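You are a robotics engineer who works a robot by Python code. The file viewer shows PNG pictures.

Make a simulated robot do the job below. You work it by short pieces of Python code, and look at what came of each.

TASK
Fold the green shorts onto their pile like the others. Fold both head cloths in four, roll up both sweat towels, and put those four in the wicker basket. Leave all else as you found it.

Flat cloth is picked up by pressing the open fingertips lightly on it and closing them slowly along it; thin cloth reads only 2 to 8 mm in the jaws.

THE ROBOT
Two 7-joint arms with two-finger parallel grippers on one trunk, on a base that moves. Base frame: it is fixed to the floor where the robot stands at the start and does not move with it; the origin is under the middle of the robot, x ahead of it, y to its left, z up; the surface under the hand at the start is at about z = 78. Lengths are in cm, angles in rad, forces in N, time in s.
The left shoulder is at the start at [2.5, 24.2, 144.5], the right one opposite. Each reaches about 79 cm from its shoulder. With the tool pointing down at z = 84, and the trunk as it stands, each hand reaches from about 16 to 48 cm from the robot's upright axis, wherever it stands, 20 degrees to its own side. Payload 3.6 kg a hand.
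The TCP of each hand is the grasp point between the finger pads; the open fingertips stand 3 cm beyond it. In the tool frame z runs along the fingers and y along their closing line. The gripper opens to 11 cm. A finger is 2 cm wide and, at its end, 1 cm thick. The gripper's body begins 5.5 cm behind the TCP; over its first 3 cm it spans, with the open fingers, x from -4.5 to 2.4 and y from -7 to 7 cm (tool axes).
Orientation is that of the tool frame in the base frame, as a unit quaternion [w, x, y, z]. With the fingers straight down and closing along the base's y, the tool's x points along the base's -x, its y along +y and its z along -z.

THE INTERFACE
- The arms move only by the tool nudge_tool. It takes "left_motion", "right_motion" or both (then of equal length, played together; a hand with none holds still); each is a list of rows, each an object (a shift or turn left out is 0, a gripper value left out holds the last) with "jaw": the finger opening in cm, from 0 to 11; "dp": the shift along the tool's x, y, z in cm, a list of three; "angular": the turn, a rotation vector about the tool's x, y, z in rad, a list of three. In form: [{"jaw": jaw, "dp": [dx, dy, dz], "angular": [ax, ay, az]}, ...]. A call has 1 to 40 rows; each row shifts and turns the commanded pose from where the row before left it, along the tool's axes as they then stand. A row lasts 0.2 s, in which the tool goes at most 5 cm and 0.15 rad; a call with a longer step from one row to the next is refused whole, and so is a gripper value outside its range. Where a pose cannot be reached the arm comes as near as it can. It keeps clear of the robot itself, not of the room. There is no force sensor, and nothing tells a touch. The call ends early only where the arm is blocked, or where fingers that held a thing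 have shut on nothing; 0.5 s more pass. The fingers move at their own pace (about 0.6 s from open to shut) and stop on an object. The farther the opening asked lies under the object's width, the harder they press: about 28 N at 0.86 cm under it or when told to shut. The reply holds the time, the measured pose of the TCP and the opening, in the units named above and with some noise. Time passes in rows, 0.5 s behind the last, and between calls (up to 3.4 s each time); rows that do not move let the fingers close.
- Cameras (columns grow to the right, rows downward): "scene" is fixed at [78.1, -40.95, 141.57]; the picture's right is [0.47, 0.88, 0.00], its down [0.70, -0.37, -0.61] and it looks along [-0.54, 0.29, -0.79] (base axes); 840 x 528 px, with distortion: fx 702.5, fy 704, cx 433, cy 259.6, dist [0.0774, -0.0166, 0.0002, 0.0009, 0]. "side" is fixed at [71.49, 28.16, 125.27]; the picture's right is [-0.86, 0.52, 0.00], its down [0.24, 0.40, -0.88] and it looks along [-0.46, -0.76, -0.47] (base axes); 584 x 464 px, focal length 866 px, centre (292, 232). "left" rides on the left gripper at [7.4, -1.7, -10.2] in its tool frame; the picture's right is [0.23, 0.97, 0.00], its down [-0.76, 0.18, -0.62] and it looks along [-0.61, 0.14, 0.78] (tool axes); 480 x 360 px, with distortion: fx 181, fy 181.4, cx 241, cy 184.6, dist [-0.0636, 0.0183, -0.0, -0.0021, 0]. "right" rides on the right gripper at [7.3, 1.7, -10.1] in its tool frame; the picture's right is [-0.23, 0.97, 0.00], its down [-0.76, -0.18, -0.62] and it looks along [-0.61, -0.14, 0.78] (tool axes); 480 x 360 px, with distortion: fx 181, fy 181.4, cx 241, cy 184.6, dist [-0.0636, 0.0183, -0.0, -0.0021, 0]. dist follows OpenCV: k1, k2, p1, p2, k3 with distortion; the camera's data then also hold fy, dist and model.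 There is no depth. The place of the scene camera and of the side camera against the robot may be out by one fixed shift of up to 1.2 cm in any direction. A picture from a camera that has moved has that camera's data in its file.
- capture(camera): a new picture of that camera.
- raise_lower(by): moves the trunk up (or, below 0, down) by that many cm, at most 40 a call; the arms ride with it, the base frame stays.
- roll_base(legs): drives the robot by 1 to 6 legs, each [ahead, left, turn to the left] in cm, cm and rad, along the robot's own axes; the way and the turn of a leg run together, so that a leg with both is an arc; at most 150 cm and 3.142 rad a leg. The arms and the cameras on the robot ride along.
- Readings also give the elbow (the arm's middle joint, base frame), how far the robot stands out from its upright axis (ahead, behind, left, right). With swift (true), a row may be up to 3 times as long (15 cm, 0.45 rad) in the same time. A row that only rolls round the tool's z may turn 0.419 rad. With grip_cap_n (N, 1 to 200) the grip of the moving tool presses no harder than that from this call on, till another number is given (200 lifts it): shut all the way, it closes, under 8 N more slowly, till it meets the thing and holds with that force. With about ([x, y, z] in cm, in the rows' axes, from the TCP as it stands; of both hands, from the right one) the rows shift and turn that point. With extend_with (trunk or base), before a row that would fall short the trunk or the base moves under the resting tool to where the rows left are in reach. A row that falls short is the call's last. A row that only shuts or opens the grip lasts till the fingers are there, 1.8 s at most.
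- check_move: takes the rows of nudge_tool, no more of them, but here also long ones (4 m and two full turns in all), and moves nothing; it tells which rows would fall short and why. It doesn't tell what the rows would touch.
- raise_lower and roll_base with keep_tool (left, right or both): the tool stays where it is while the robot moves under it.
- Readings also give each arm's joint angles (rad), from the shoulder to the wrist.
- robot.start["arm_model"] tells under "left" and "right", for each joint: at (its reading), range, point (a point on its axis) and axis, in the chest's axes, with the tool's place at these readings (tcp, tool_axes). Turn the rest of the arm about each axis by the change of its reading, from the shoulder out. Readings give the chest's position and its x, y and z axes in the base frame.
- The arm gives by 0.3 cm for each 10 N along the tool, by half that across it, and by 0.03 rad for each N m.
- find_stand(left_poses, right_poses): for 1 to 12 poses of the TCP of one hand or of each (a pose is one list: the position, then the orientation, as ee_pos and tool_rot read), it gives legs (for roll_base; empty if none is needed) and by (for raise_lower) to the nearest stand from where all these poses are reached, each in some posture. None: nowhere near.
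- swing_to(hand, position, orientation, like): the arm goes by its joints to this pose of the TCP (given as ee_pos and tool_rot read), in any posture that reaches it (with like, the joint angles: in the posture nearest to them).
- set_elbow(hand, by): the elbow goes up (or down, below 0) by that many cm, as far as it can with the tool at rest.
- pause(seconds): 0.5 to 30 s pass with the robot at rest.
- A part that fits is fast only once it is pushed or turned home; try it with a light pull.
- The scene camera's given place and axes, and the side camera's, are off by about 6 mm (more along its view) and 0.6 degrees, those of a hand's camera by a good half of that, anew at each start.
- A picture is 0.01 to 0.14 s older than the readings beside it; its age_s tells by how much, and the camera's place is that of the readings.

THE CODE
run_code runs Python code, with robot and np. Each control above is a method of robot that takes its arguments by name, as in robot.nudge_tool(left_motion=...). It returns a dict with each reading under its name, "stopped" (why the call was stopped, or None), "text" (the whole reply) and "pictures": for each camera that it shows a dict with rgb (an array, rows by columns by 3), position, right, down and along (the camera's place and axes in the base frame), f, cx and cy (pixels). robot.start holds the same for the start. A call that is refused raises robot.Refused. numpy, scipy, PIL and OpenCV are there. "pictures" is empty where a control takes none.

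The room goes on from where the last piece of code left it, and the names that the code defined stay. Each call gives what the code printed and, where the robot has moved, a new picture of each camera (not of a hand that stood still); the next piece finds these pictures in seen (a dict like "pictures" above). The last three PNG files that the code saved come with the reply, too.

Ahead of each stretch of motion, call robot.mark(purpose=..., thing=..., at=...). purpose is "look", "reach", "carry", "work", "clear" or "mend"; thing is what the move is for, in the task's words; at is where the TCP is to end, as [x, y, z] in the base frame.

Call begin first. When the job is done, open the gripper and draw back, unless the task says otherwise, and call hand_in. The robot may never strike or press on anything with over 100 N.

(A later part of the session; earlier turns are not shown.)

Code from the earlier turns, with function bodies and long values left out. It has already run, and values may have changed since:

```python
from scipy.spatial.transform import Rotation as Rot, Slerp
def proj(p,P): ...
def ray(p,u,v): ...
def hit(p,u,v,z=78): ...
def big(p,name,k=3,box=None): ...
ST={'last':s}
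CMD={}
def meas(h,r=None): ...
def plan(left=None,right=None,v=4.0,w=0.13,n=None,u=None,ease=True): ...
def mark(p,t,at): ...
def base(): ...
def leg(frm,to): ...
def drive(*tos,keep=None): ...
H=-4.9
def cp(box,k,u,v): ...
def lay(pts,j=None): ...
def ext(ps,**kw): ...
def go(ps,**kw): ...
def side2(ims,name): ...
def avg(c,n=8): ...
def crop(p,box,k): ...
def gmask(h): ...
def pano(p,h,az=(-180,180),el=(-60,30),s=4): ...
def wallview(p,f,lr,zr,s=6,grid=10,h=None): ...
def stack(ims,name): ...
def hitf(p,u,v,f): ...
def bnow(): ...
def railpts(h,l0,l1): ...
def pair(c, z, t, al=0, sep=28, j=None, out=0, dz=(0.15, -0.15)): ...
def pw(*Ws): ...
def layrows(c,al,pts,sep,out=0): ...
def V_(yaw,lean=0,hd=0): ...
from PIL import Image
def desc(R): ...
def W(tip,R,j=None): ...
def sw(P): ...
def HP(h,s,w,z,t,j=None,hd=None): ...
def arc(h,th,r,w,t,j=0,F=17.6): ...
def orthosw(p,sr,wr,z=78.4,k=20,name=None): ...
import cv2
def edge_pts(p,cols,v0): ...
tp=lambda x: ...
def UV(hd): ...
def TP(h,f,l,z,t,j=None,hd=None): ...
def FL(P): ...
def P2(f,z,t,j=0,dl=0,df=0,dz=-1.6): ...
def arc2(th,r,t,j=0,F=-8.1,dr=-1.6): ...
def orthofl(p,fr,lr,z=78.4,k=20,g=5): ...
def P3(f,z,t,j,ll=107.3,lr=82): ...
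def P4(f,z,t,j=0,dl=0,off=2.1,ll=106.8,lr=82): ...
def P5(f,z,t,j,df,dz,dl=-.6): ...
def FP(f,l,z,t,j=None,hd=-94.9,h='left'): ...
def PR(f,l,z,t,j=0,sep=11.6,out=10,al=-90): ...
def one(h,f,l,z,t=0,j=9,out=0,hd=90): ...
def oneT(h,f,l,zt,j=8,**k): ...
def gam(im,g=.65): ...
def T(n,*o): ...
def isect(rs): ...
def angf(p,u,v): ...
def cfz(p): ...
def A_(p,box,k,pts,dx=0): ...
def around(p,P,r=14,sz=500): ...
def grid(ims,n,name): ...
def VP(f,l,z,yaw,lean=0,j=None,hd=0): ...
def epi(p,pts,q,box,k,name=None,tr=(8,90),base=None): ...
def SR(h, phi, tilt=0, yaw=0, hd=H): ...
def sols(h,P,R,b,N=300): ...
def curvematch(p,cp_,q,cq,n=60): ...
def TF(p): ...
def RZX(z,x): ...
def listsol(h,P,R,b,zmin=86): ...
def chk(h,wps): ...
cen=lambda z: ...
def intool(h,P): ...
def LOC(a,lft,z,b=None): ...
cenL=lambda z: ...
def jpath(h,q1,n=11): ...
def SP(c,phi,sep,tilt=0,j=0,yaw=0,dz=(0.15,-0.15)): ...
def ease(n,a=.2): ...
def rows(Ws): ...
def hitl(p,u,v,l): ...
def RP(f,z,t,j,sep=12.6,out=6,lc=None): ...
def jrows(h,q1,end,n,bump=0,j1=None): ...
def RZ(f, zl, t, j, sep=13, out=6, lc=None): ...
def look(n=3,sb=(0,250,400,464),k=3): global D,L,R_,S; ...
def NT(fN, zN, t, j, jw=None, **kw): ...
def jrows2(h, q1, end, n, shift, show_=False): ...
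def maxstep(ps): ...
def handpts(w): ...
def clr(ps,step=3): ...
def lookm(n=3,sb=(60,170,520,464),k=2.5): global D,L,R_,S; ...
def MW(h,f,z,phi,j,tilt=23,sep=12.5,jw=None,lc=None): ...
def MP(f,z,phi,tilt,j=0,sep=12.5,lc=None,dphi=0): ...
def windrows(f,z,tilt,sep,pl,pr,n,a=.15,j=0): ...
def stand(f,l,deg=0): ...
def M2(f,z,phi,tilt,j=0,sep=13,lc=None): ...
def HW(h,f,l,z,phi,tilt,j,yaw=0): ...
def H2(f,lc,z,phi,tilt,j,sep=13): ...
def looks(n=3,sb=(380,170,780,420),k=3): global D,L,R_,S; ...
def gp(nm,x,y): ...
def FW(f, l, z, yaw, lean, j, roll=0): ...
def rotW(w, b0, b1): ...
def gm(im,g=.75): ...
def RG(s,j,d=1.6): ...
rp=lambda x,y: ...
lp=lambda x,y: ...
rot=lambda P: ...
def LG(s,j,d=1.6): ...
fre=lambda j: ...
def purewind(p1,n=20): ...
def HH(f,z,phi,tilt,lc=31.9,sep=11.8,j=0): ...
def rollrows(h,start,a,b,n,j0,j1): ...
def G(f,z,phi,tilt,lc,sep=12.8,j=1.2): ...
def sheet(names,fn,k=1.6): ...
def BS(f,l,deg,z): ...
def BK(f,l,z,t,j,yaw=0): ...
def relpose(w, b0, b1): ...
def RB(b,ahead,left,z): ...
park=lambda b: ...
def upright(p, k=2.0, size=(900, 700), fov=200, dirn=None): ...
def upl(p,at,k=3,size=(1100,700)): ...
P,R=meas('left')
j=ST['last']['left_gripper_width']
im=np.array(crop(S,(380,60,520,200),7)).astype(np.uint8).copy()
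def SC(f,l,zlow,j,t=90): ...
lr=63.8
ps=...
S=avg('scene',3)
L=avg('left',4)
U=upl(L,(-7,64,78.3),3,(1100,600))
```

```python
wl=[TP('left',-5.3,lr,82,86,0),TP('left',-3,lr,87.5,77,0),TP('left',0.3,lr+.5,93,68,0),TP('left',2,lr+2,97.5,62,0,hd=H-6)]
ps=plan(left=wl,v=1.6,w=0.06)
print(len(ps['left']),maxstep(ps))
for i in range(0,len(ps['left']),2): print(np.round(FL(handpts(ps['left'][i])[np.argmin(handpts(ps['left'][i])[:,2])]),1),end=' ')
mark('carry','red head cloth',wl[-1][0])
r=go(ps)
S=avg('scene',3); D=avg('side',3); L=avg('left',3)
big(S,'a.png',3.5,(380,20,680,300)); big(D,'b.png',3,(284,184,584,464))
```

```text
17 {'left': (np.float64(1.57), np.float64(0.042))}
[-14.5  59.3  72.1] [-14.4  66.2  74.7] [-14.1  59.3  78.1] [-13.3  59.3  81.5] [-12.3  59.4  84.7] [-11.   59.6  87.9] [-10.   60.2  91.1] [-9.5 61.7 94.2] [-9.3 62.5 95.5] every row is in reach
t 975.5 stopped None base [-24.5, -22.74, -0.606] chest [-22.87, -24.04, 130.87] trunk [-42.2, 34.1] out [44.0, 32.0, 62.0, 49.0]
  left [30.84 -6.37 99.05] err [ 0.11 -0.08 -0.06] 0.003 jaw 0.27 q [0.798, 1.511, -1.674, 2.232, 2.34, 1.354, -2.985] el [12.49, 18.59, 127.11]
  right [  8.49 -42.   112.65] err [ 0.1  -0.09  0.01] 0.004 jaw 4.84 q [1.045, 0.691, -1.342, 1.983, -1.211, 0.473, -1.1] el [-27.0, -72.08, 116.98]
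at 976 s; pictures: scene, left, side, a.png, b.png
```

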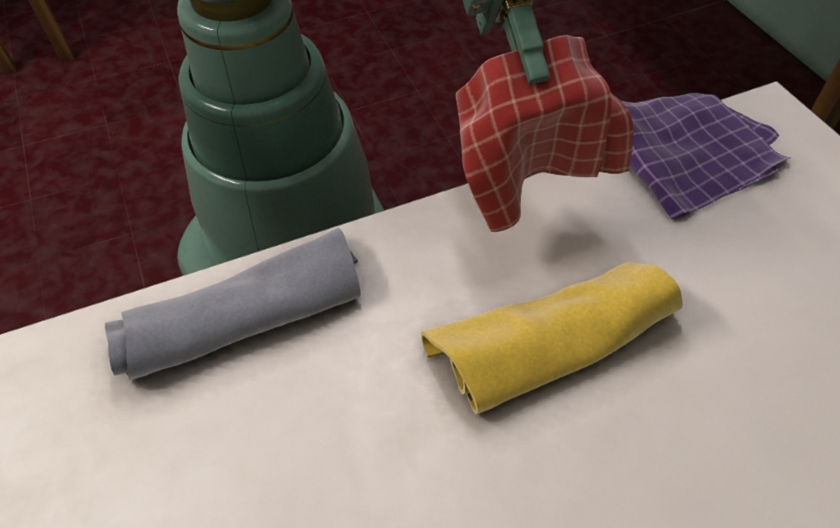

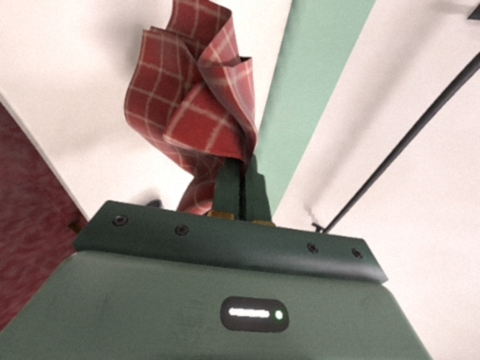

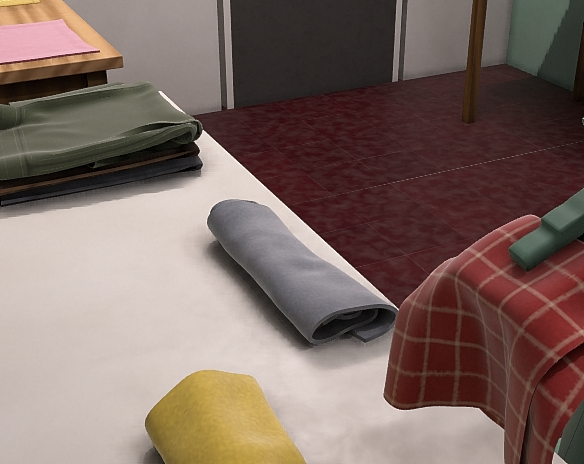

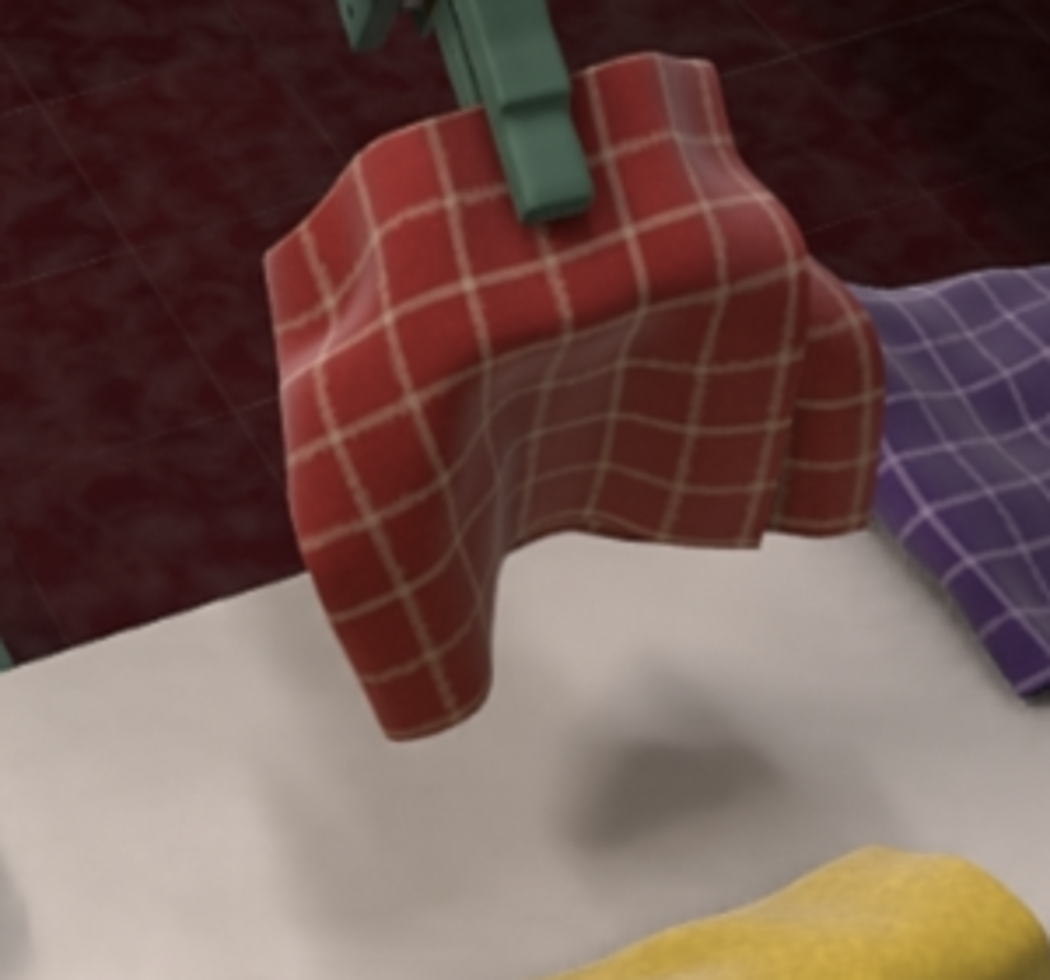

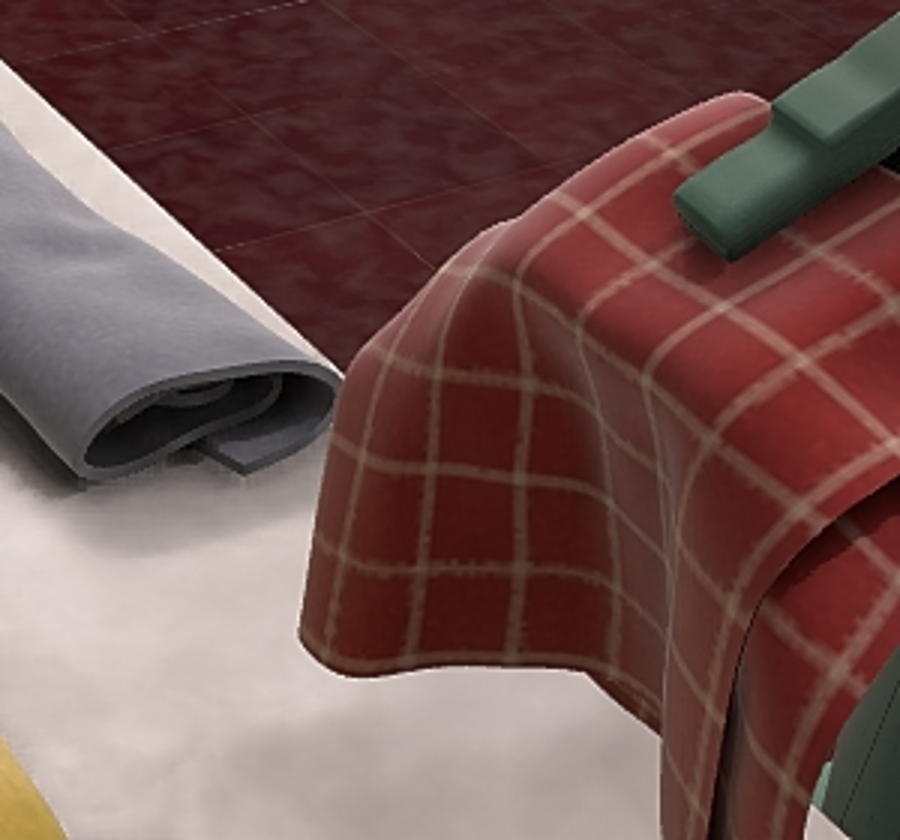

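```python
tip=np.array(FL(tp((CMD['left'][0],CMD['left'][1],0)))); print(tip)
for nm,s_,d_ in (('jut corner',(380+395/3.5,20+738/3.5),(284+303/3,184+638/3)),('jut2',(380+452/3.5,20+722/3.5),(284+333/3,184+668/3)),('crease bend',(380+305/3.5,20+548/3.5),(284+360/3,184+352/3))):
    X=T(nm,(S,*s_),(D,*d_))
U=upl(L,(4,66,90),2.5,(1000,900)); Image.fromarray(U['rgb']).save('a.png')
R_=avg('right',4); U2=upl(R_,(4,66,90),6,(900,700)); Image.fromarray(U2['rgb']).save('b.png')
```

```text
[ 2.  65.8 97.6]
jut corner [ 7.3 59.2 83.9] [0.09 0.09]
jut2 [ 7.6 61.  84.2] [0.01 0.01]
crease bend [ 4.8 57.2 90.6] [0.09 0.09]
at 976 s; pictures: a.png, b.png
```

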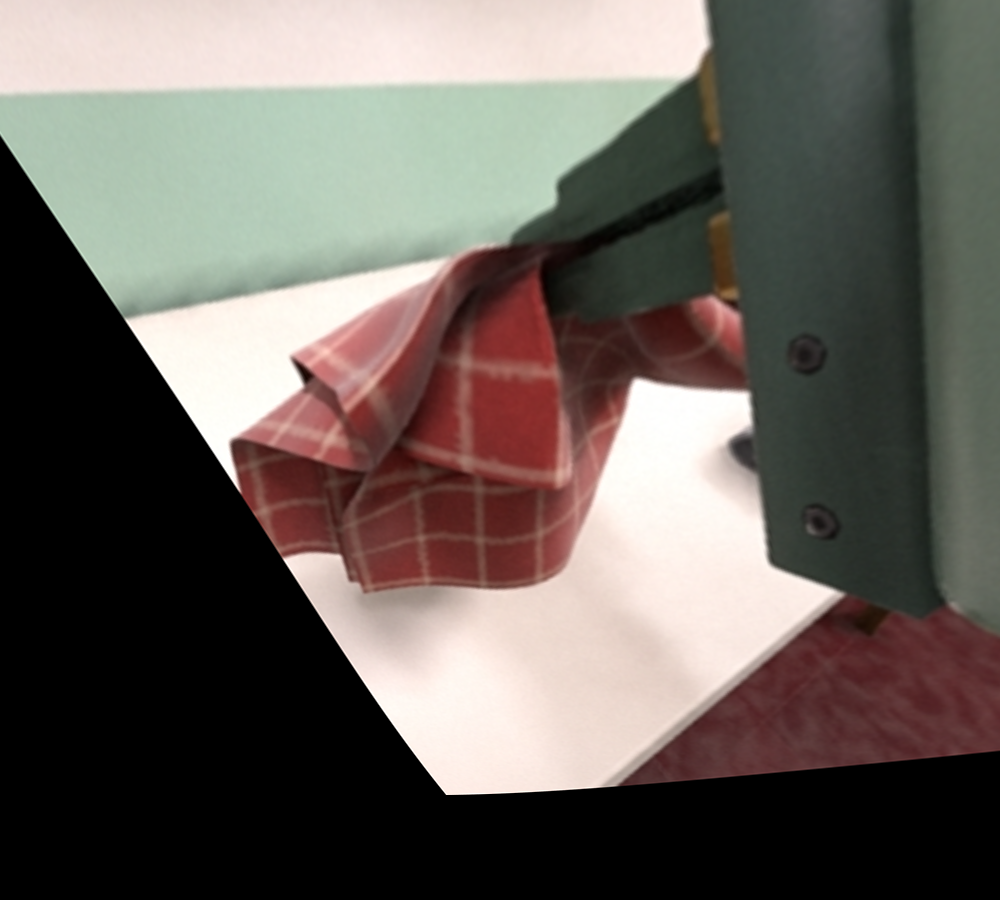

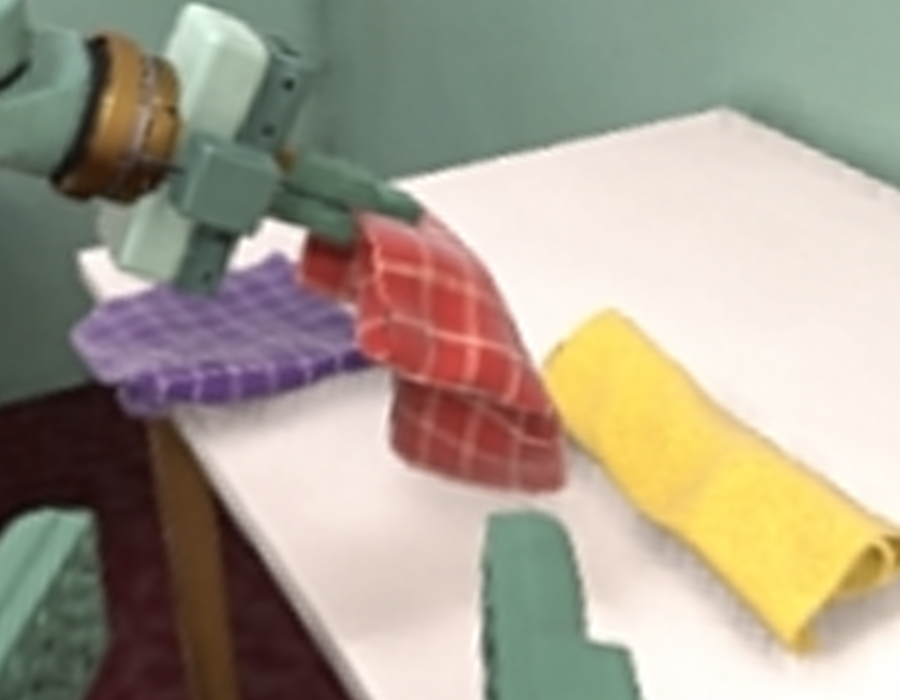

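```python
bB=BS(-20.5,5,-75,131); b=bnow()
hov=BK(41,-2,106,65,0); w=relpose(hov,bB,b); print(FL(tp(w)))
ps=plan(left=[w],v=2.2,w=0.08); print(len(ps['left']),maxstep(ps))
mark('carry','red head cloth',w[0])
r=go(ps)
el=np.array(r['left_elbow']); print('elbow at basket stand',FL(relpose((el,Rot.identity(),0),bnow(),bB)[0]))
# sweep of the hand during the drive
f0=base(); t1=np.array([bB[0],bB[1],np.radians(bB[2])]); lg=leg(f0,t1); print(lg)
def arcpose(f0,lg,u):
    th=lg[2]*u; d=np.array(lg[:2])*u
    if abs(th)>1e-6: d=np.array([[np.sin(th),-(1-np.cos(th))],[1-np.cos(th),np.sin(th)]])/th@d
    c,s=np.cos(f0[2]),np.sin(f0[2]); return (f0[0]+c*d[0]-s*d[1],f0[1]+s*d[0]+c*d[1],np.degrees(f0[2]+th),131)
for u in np.linspace(0,1,7):
    bb=arcpose(f0,lg,u); print(np.round(FL([bb[0],bb[1],0])[:2],1),FL(tp(relpose(w,bnow(),bb))),FL(relpose((el,Rot.identity(),0),bnow(),bb)[0]))
```

```text
[ -6.   83.7 106.2]
13 {'left': (np.float64(2.14), np.float64(0.065))}
every row is in reach
t 979.1 stopped None base [-24.5, -22.74, -0.606] chest [-22.87, -24.06, 130.71] trunk [-42.2, 34.1] out [44.0, 32.0, 71.0, 49.0]
  left [ 25.31  13.73 107.35] err [ 0.18 -0.09 -0.11] 0.006 jaw 0.27 q [0.606, 2.094, -1.834, 1.812, 0.62, 1.145, -1.475] el [2.41, 22.41, 141.49]
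  right [  8.48 -41.99 112.66] err [ 0.09 -0.08  0.02] 0.005 jaw 4.84 q [1.052, 0.693, -1.344, 1.986, -1.213, 0.471, -1.091] el [-26.99, -72.18, 117.0]
elbow at basket stand [ 29.2  22.  141.5]
[53.70590759283864, 2.4902075621123005, -0.7885180723434694]
[-54.3  45. ] [ -6.   83.7 106.2] [-31.4  92.3 141.5]
[-46.7  40.4] [  6.3  72.4 106.2] [-17.7  84.2 141.5]
[-39.6  34.8] [ 17.1  59.6 106.2] [ -5.2  74.5 141.5]
[-33.4  28.4] [ 26.   45.5 106.2] [  5.9  63.2 141.5]
[-28.1  21.2] [ 33.1  30.4 106.2] [ 15.5  50.6 141.5]
[-23.8  13.3] [ 38.1  14.5 106.2] [ 23.3  36.8 141.5]
[-20.5   5. ] [ 41.   -2.  106.2] [ 29.2  22.  141.5]
at 979 s; pictures: scene, left, side
```

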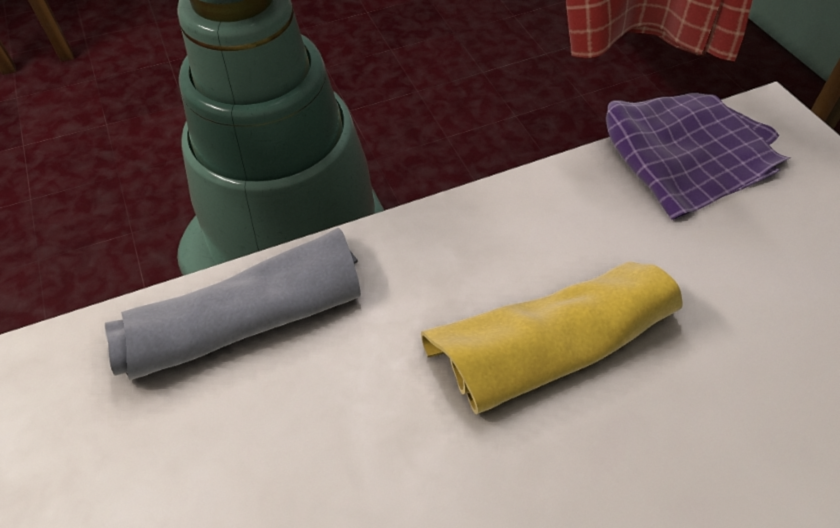

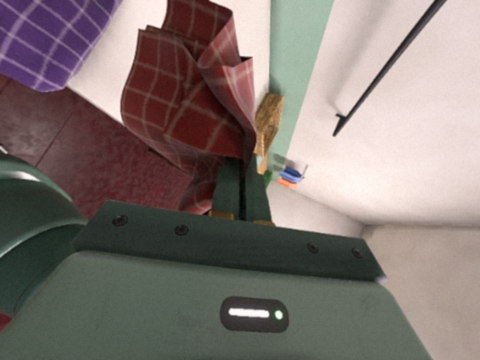

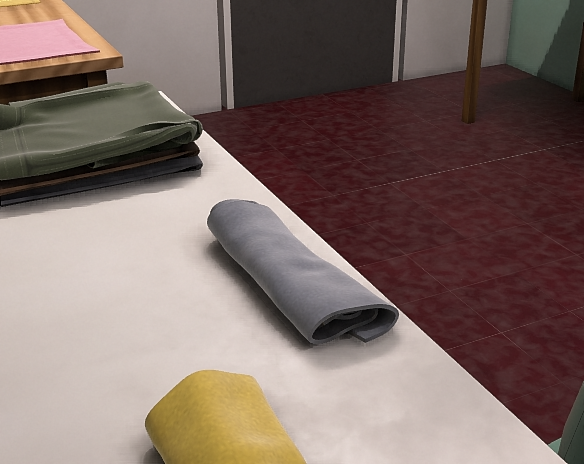

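```python
mark('carry','red head cloth',hov[0])
r=drive(stand(-20.5,5,-75))
print(FL(tp((*CMD['left'],0))),FL(r['left_elbow']))
L=avg('left',4); R_=avg('right',4); D=avg('side',3)
U=upl(R_,(45,-12,88),5,(1100,800)); Image.fromarray(U['rgb']).save('a.png')
U2=upl(L,(45,-12,80),2.2,(1000,800)); Image.fromarray(U2['rgb']).save('b.png')
```

```text
t 985.1 stopped None base [5.53, -65.29, -1.387] chest [6.11, -67.57, 130.68] trunk [-42.0, 34.3] out [44.0, 31.0, 71.0, 49.0]
  left [ 66.88 -74.87 107.37] err [0. 0. 0.] 0.0 jaw 0.27 q [0.606, 2.096, -1.834, 1.812, 0.62, 1.143, -1.475] el [56.82, -52.62, 141.49]
  right [  15.58 -102.37  112.6 ] err [0. 0. 0.] 0.0 jaw 4.84 q [1.052, 0.693, -1.344, 1.986, -1.213, 0.471, -1.091] el [-30.81, -98.59, 117.01]
[ 41.2  -2.  106.1] [ 29.2  22.2 141.5]
at 987 s; pictures: scene, right, left, side, a.png, b.png
```

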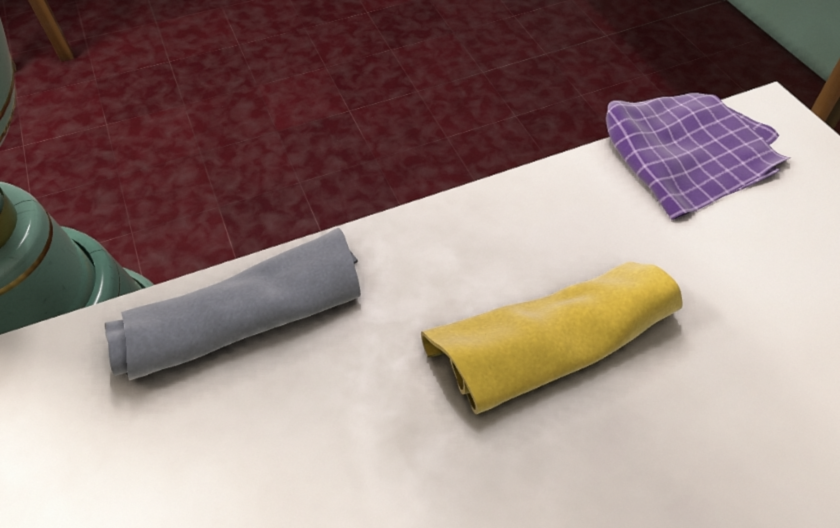

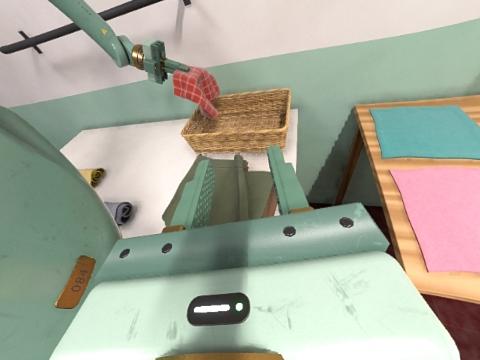

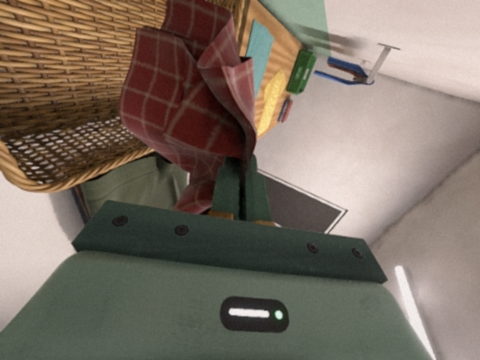

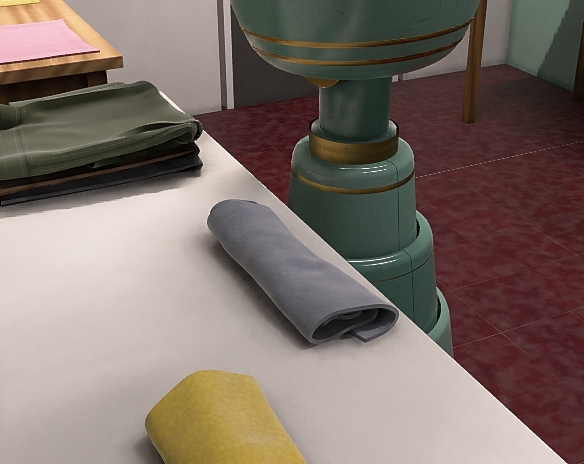

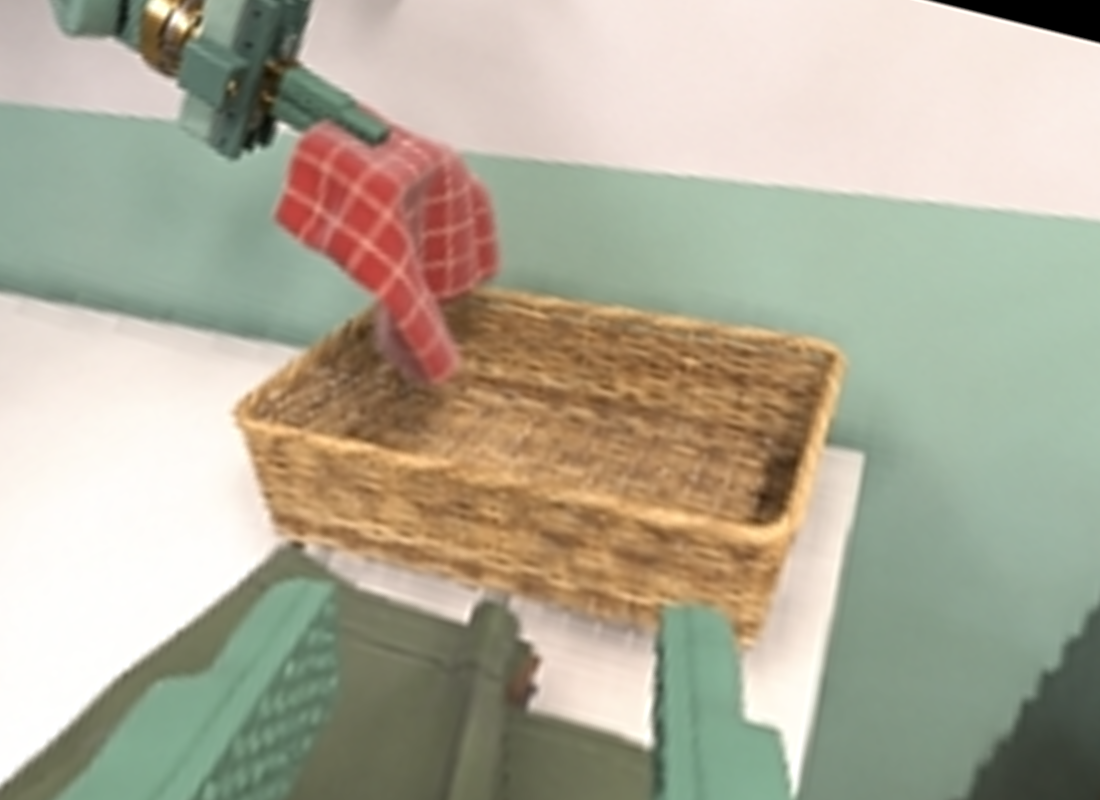

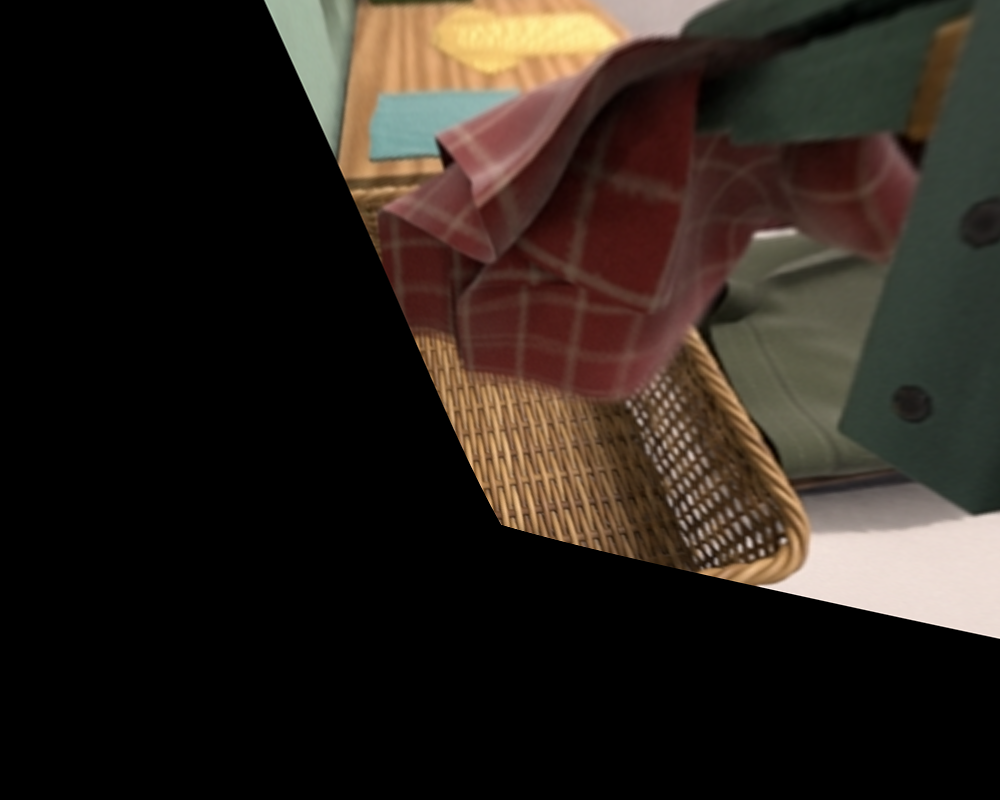

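```python
def poly(p,im,pts,col,close=True):
    Ps=np.array([TF(x) for x in pts]); 
    if close: Ps=np.vstack([Ps,Ps[:1]])
    Q=np.vstack([np.linspace(a,b_,25) for a,b_ in zip(Ps[:-1],Ps[1:])]); uv=proj(p,Q)
    for u,v in uv:
        if -50<u<3000 and -50<v<3000: cv2.circle(im,(int(round(u)),int(round(v))),1,col,-1)
def rect(f0,f1,l0,l1,z): return [(f0,l0,z),(f0,l1,z),(f1,l1,z),(f1,l0,z)]
for p,fn in ((U,'a.png'),(U2,'b.png')):
    im=p['rgb'].copy(); poly(p,im,rect(32.1,58.9,-32,6,88.2),(0,255,255)); poly(p,im,rect(34.3,57,-28,3.3,78.8),(0,0,255)); poly(p,im,[(60.7,-34,77.8),(-5.35,-34,77.8)],(255,0,0),False)
    Image.fromarray(im).save(fn)
T('rim near-left',(U,243,411),(U2,793,568))
print([FL(hit(U,*uv,88.2)) for uv in ((243,411),(778,533),(838,350))])
print([FL(hit(U,*uv,77.8)) for uv in ((277,533),(750,648),(864,452))])
print([FL(hit(U2,*uv,78.8)) for uv in ((630,410),(660,480),(695,565))])
```

```text
rim near-left [34.2  6.9 88.9] [0.04 0.04]
[array([35.3,  7.8, 88.2]), array([ 34.1, -30.4,  88.2]), array([ 60.8, -30.7,  88.2])]
[array([35.4,  6.5, 77.8]), array([ 35.6, -29.5,  77.8]), array([ 63.5, -34. ,  77.8])]
[array([33.7, -9.9, 78.8]), array([33.7, -3. , 78.8]), array([33.8,  3.7, 78.8])]
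at 987 s; pictures: a.png, b.png
```

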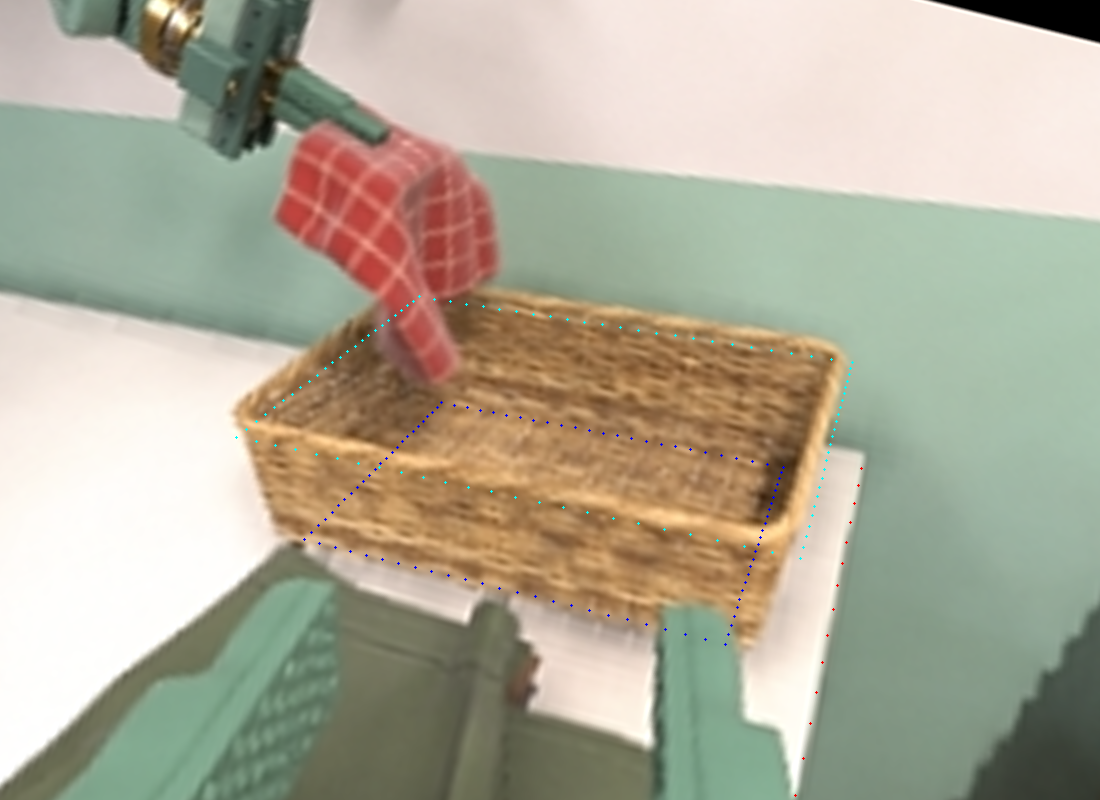

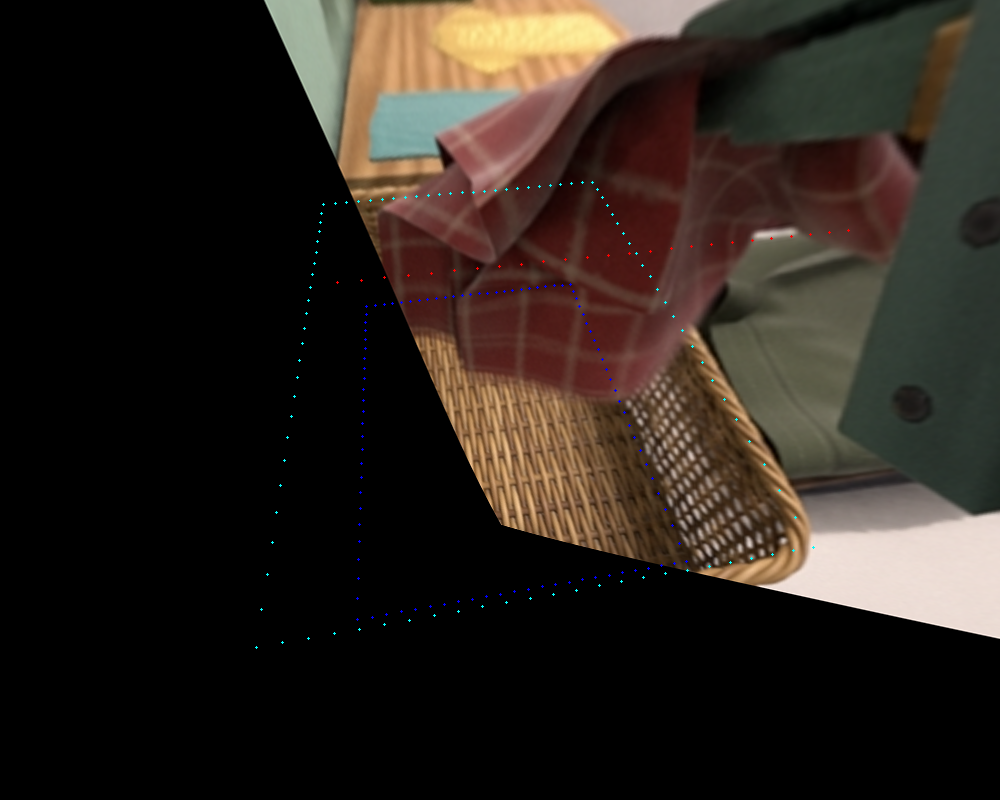

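```python
wl=[BK(43.3,-11.5,102.5,59,0),BK(44.6,-20.3,97.5,51,0),BK(44.7,-23,94.2,47,0)]
ps=plan(left=wl,v=1.7,w=0.06); print(len(ps['left']),maxstep(ps))
mark('carry','red head cloth',wl[-1][0])
r=go(ps); print(FL(r['left_elbow']))
def lookb(at=(45,-12,84),kr=7,kl=2.2):
    global L,R_,U,U2
    L=avg('left',4); R_=avg('right',5)
    U=upl(R_,(45,-12,88),kr,(1100,760)); Image.fromarray(U['rgb']).save('a.png')
    U2=upl(L,at,kl,(1000,800)); Image.fromarray(U2['rgb']).save('b.png')
lookb((45,-22,82))
```

```text
18 {'left': (np.float64(1.64), np.float64(0.026))}
every row is in reach
t 991.0 stopped None base [5.53, -65.28, -1.387] chest [6.1, -67.53, 130.69] trunk [-42.0, 34.3] out [45.0, 31.0, 68.0, 49.0]
  left [ 68.49 -96.65  96.54] err [-0.08  0.03  0.08] 0.007 jaw 0.27 q [0.065, 1.527, -0.675, 1.485, -0.447, 0.314, 0.077] el [61.19, -61.7, 127.39]
  right [  15.57 -102.33  112.61] err [-0.01  0.04  0.01] 0.002 jaw 4.84 q [1.052, 0.693, -1.344, 1.986, -1.213, 0.471, -1.091] el [-30.81, -98.59, 117.01]
[ 34.4  13.5 127.4]
at 992 s; pictures: scene, left, side, a.png, b.png
```

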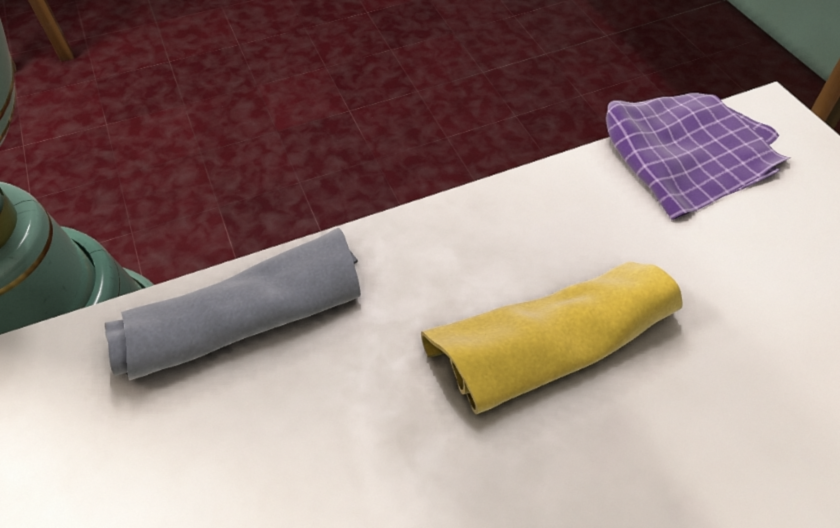

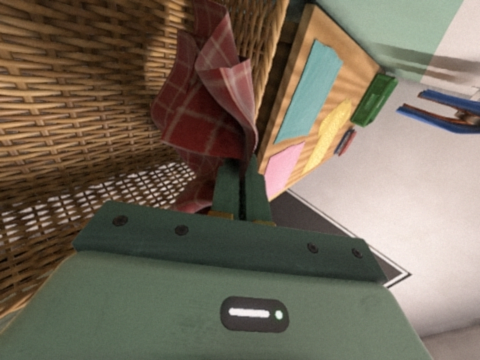

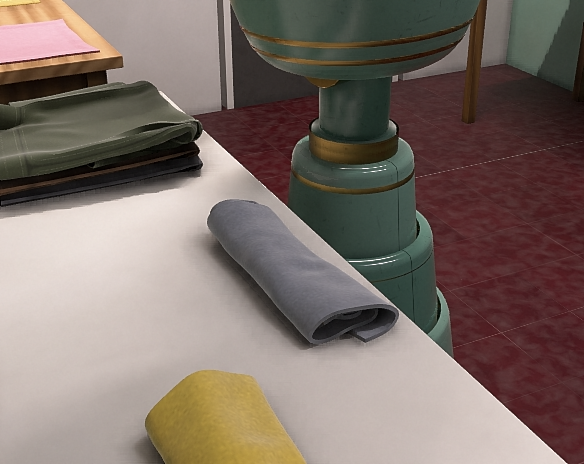

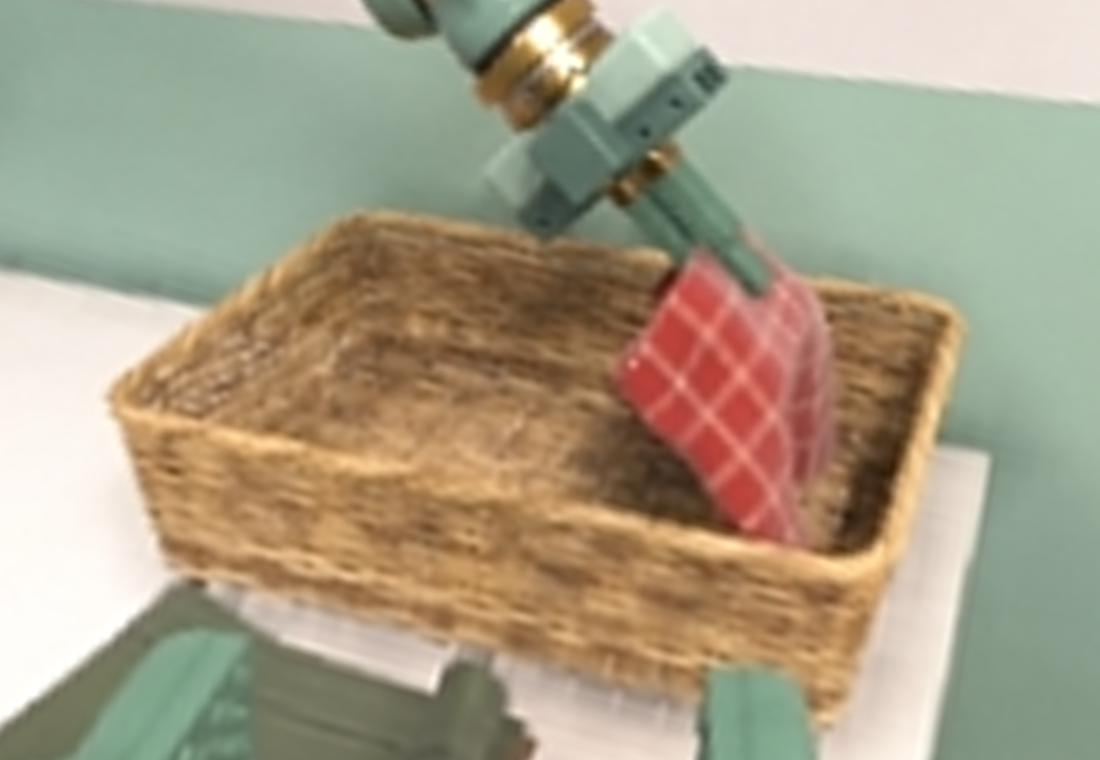

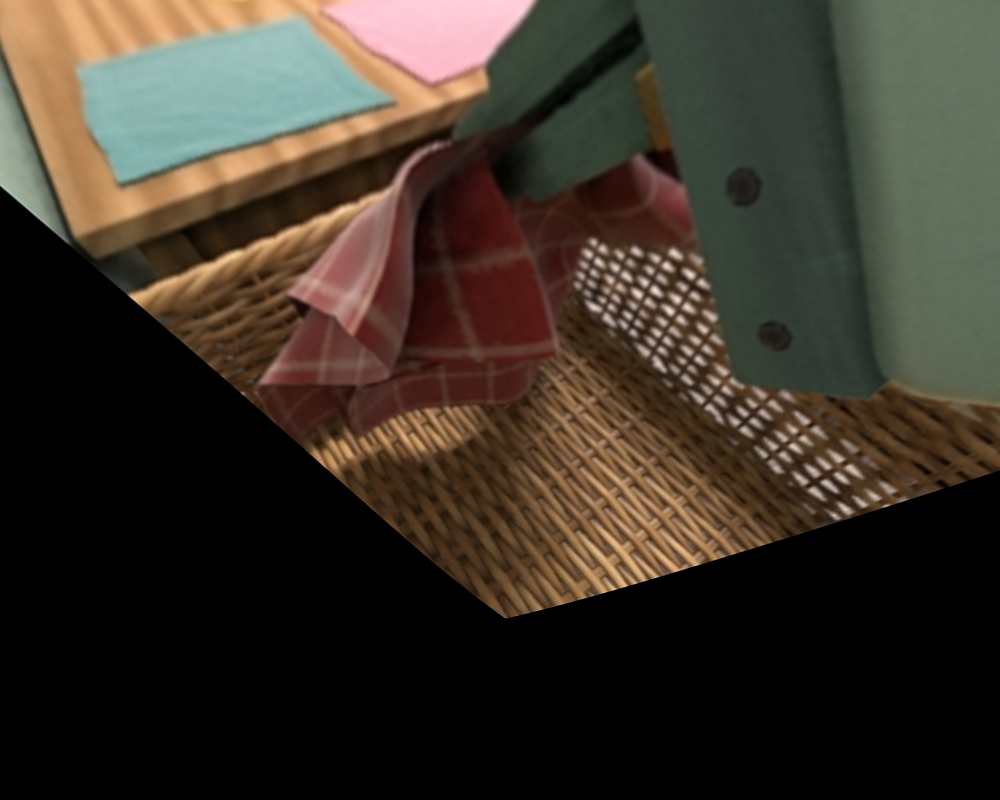

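```python
print([FL(hit(U2,*uv,79.6)) for uv in ((520,400),(440,405),(360,432),(300,440))])
wl=[BK(44.7,-23.6,92.6,47,0),BK(44.7,-19.8,91.0,47,0),BK(44.7,-16,88.4,45,0),BK(44.7,-12.8,85.5,42,0)]
ps=plan(left=wl,v=1.1,w=0.06); print(len(ps['left']),maxstep(ps))
mark('carry','red head cloth',wl[-1][0])
r=go(ps); print(FL(r['left_elbow']))
lookb((45,-16,80))
```

```text
[array([ 43.2, -22.5,  79.6]), array([ 47.2, -25. ,  79.6]), array([ 51.9, -26.3,  79.6]), array([ 54.9, -27.9,  79.6])]
20 {'left': (np.float64(1.04), np.float64(0.01))}
every row is in reach
t 995.9 stopped None base [5.53, -65.28, -1.387] chest [6.1, -67.52, 130.69] trunk [-42.0, 34.3] out [44.0, 31.0, 71.0, 49.0]
  left [ 69.32 -86.71  88.04] err [-0.1  -0.01  0.09] 0.004 jaw 0.27 q [-0.442, 1.459, -0.433, 1.375, 0.091, 0.396, -0.597] el [60.61, -59.5, 125.19]
  right [  15.57 -102.33  112.62] err [-0.01  0.04  0.02] 0.002 jaw 4.84 q [1.052, 0.693, -1.344, 1.986, -1.213, 0.471, -1.091] el [-30.81, -98.59, 117.01]
[ 33.6  15.6 125.2]
at 996 s; pictures: scene, left, side, a.png, b.png
```

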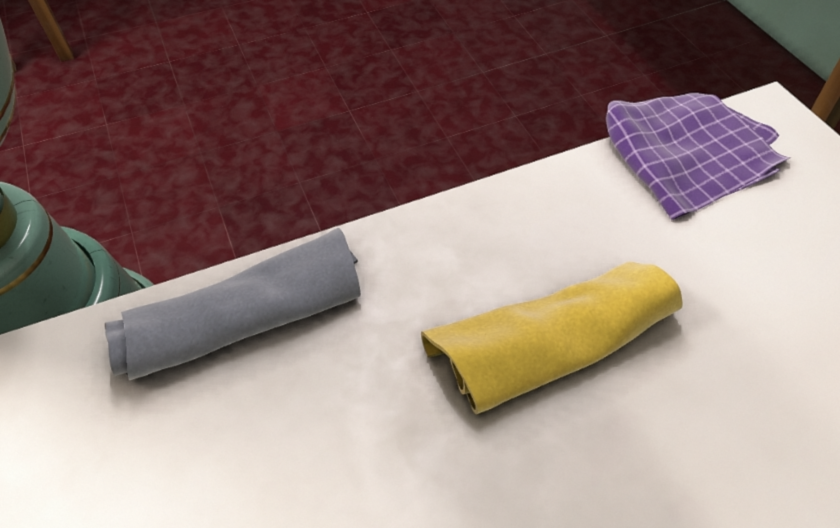

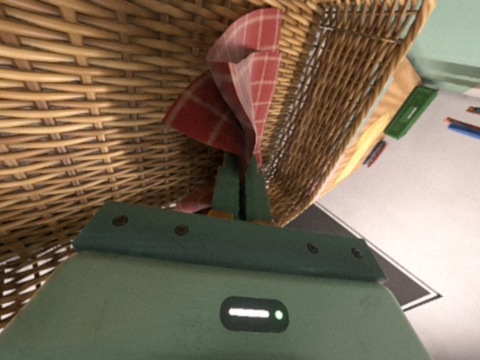

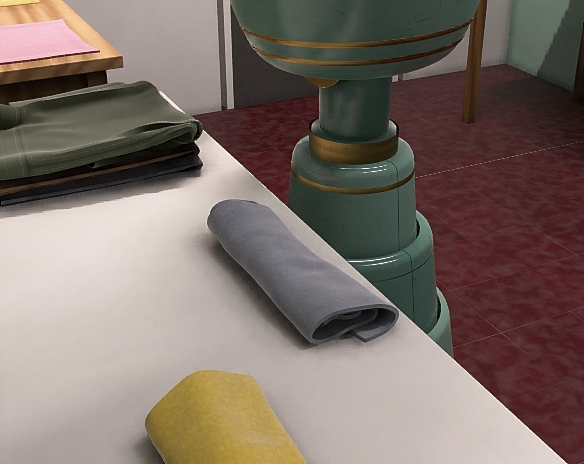

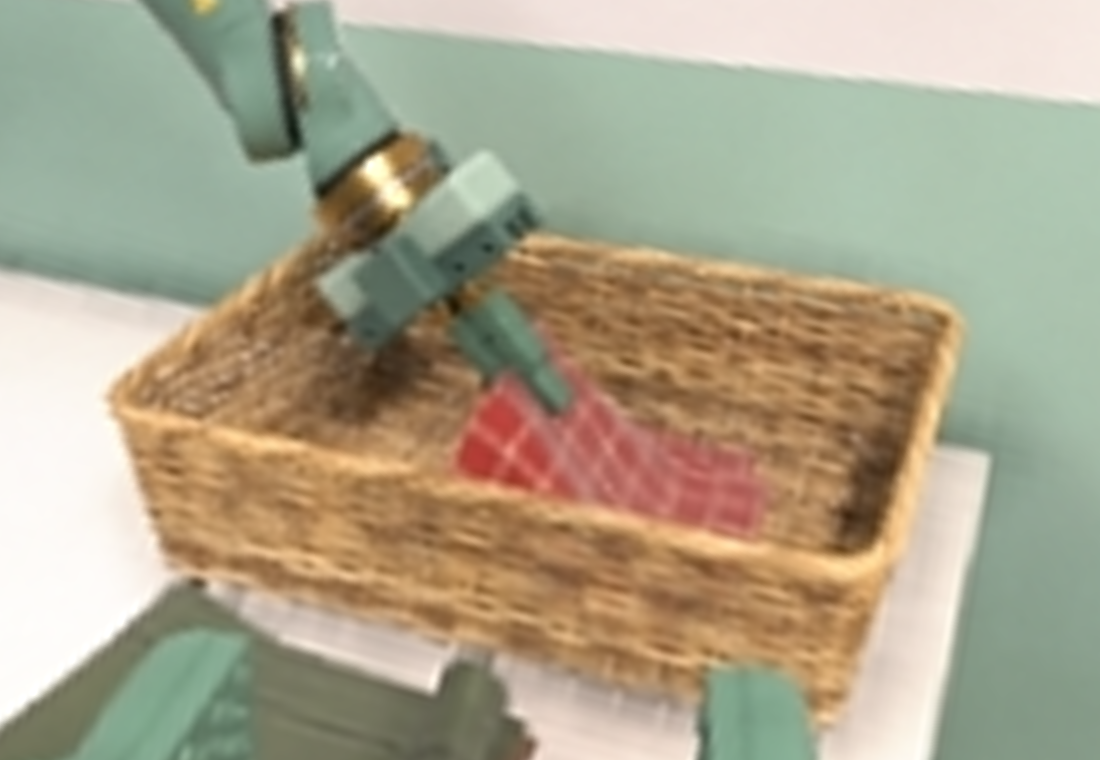

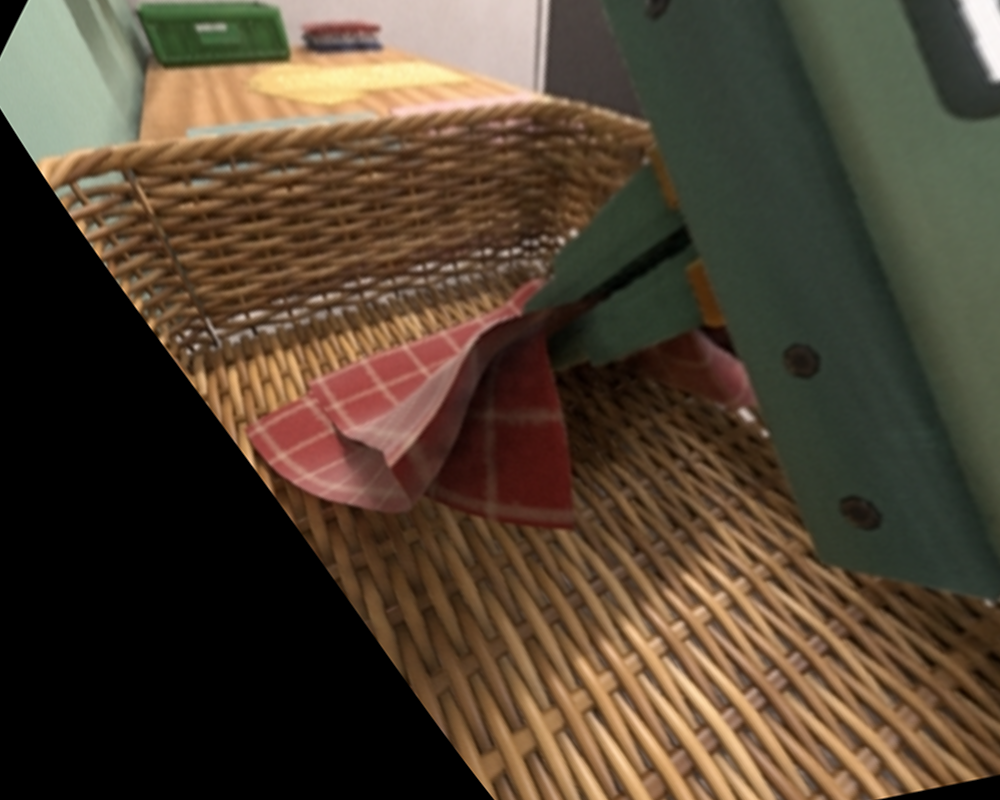

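```python
print(FL(L['position']))
g=np.array(TF((45.7,-10.9,87.8)))
for nm,uv in (('low corner',(573,526)),('top corner',(388,465)),('mid corner',(410,510)),('far corner',(247,432)),('far top',(310,388)),('A corner',(752,405))):
    d=ray(U2,*uv); print(nm)
    for z in (85,83.5,82,80.5,79): X=hit(U2,*uv,z); print('    ',FL(X),round(float(np.linalg.norm(X-g)),1))
big(L,'c.png',5,(140,0,320,230))
```

```text
[52.4 -2.6 94.4]
low corner
     [48.2 -6.7 85. ] 5.6
     [47.5 -7.3 83.5] 5.9
     [46.8 -8.  82. ] 6.6
     [46.2 -8.6 80.5] 7.7
     [45.5 -9.2 79. ] 9.0
top corner
     [ 51.4 -10.6  85. ] 6.4
     [ 51.3 -11.9  83.5] 7.1
     [ 51.2 -13.1  82. ] 8.3
     [ 51.  -14.4  80.5] 9.7
     [ 50.8 -15.7  79. ] 11.3
mid corner
     [51.4 -9.  85. ] 6.7
     [ 51.3 -10.   83.5] 7.1
     [ 51.1 -11.   82. ] 7.9
     [ 51.  -12.   80.5] 9.1
     [ 50.8 -13.   79. ] 10.4
far corner
     [ 54.6 -13.8  85. ] 9.8
     [ 55.  -15.5  83.5] 11.2
     [ 55.4 -17.3  82. ] 12.9
     [ 55.7 -19.   80.5] 14.8
     [ 56.1 -20.8  79. ] 16.8
far top
     [ 52.6 -14.8  85. ] 8.5
     [ 52.7 -16.8  83.5] 10.1
     [ 52.7 -18.7  82. ] 12.0
     [ 52.8 -20.6  80.5] 14.1
     [ 52.8 -22.6  79. ] 16.2
A corner
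     [40.9 -7.4 85. ] 6.6
     [39.  -8.2 83.5] 8.4
     [37.2 -8.9 82. ] 10.5
     [35.4 -9.7 80.5] 12.7
     [ 33.5 -10.4  79. ] 15.0
at 996 s; pictures: c.png
```

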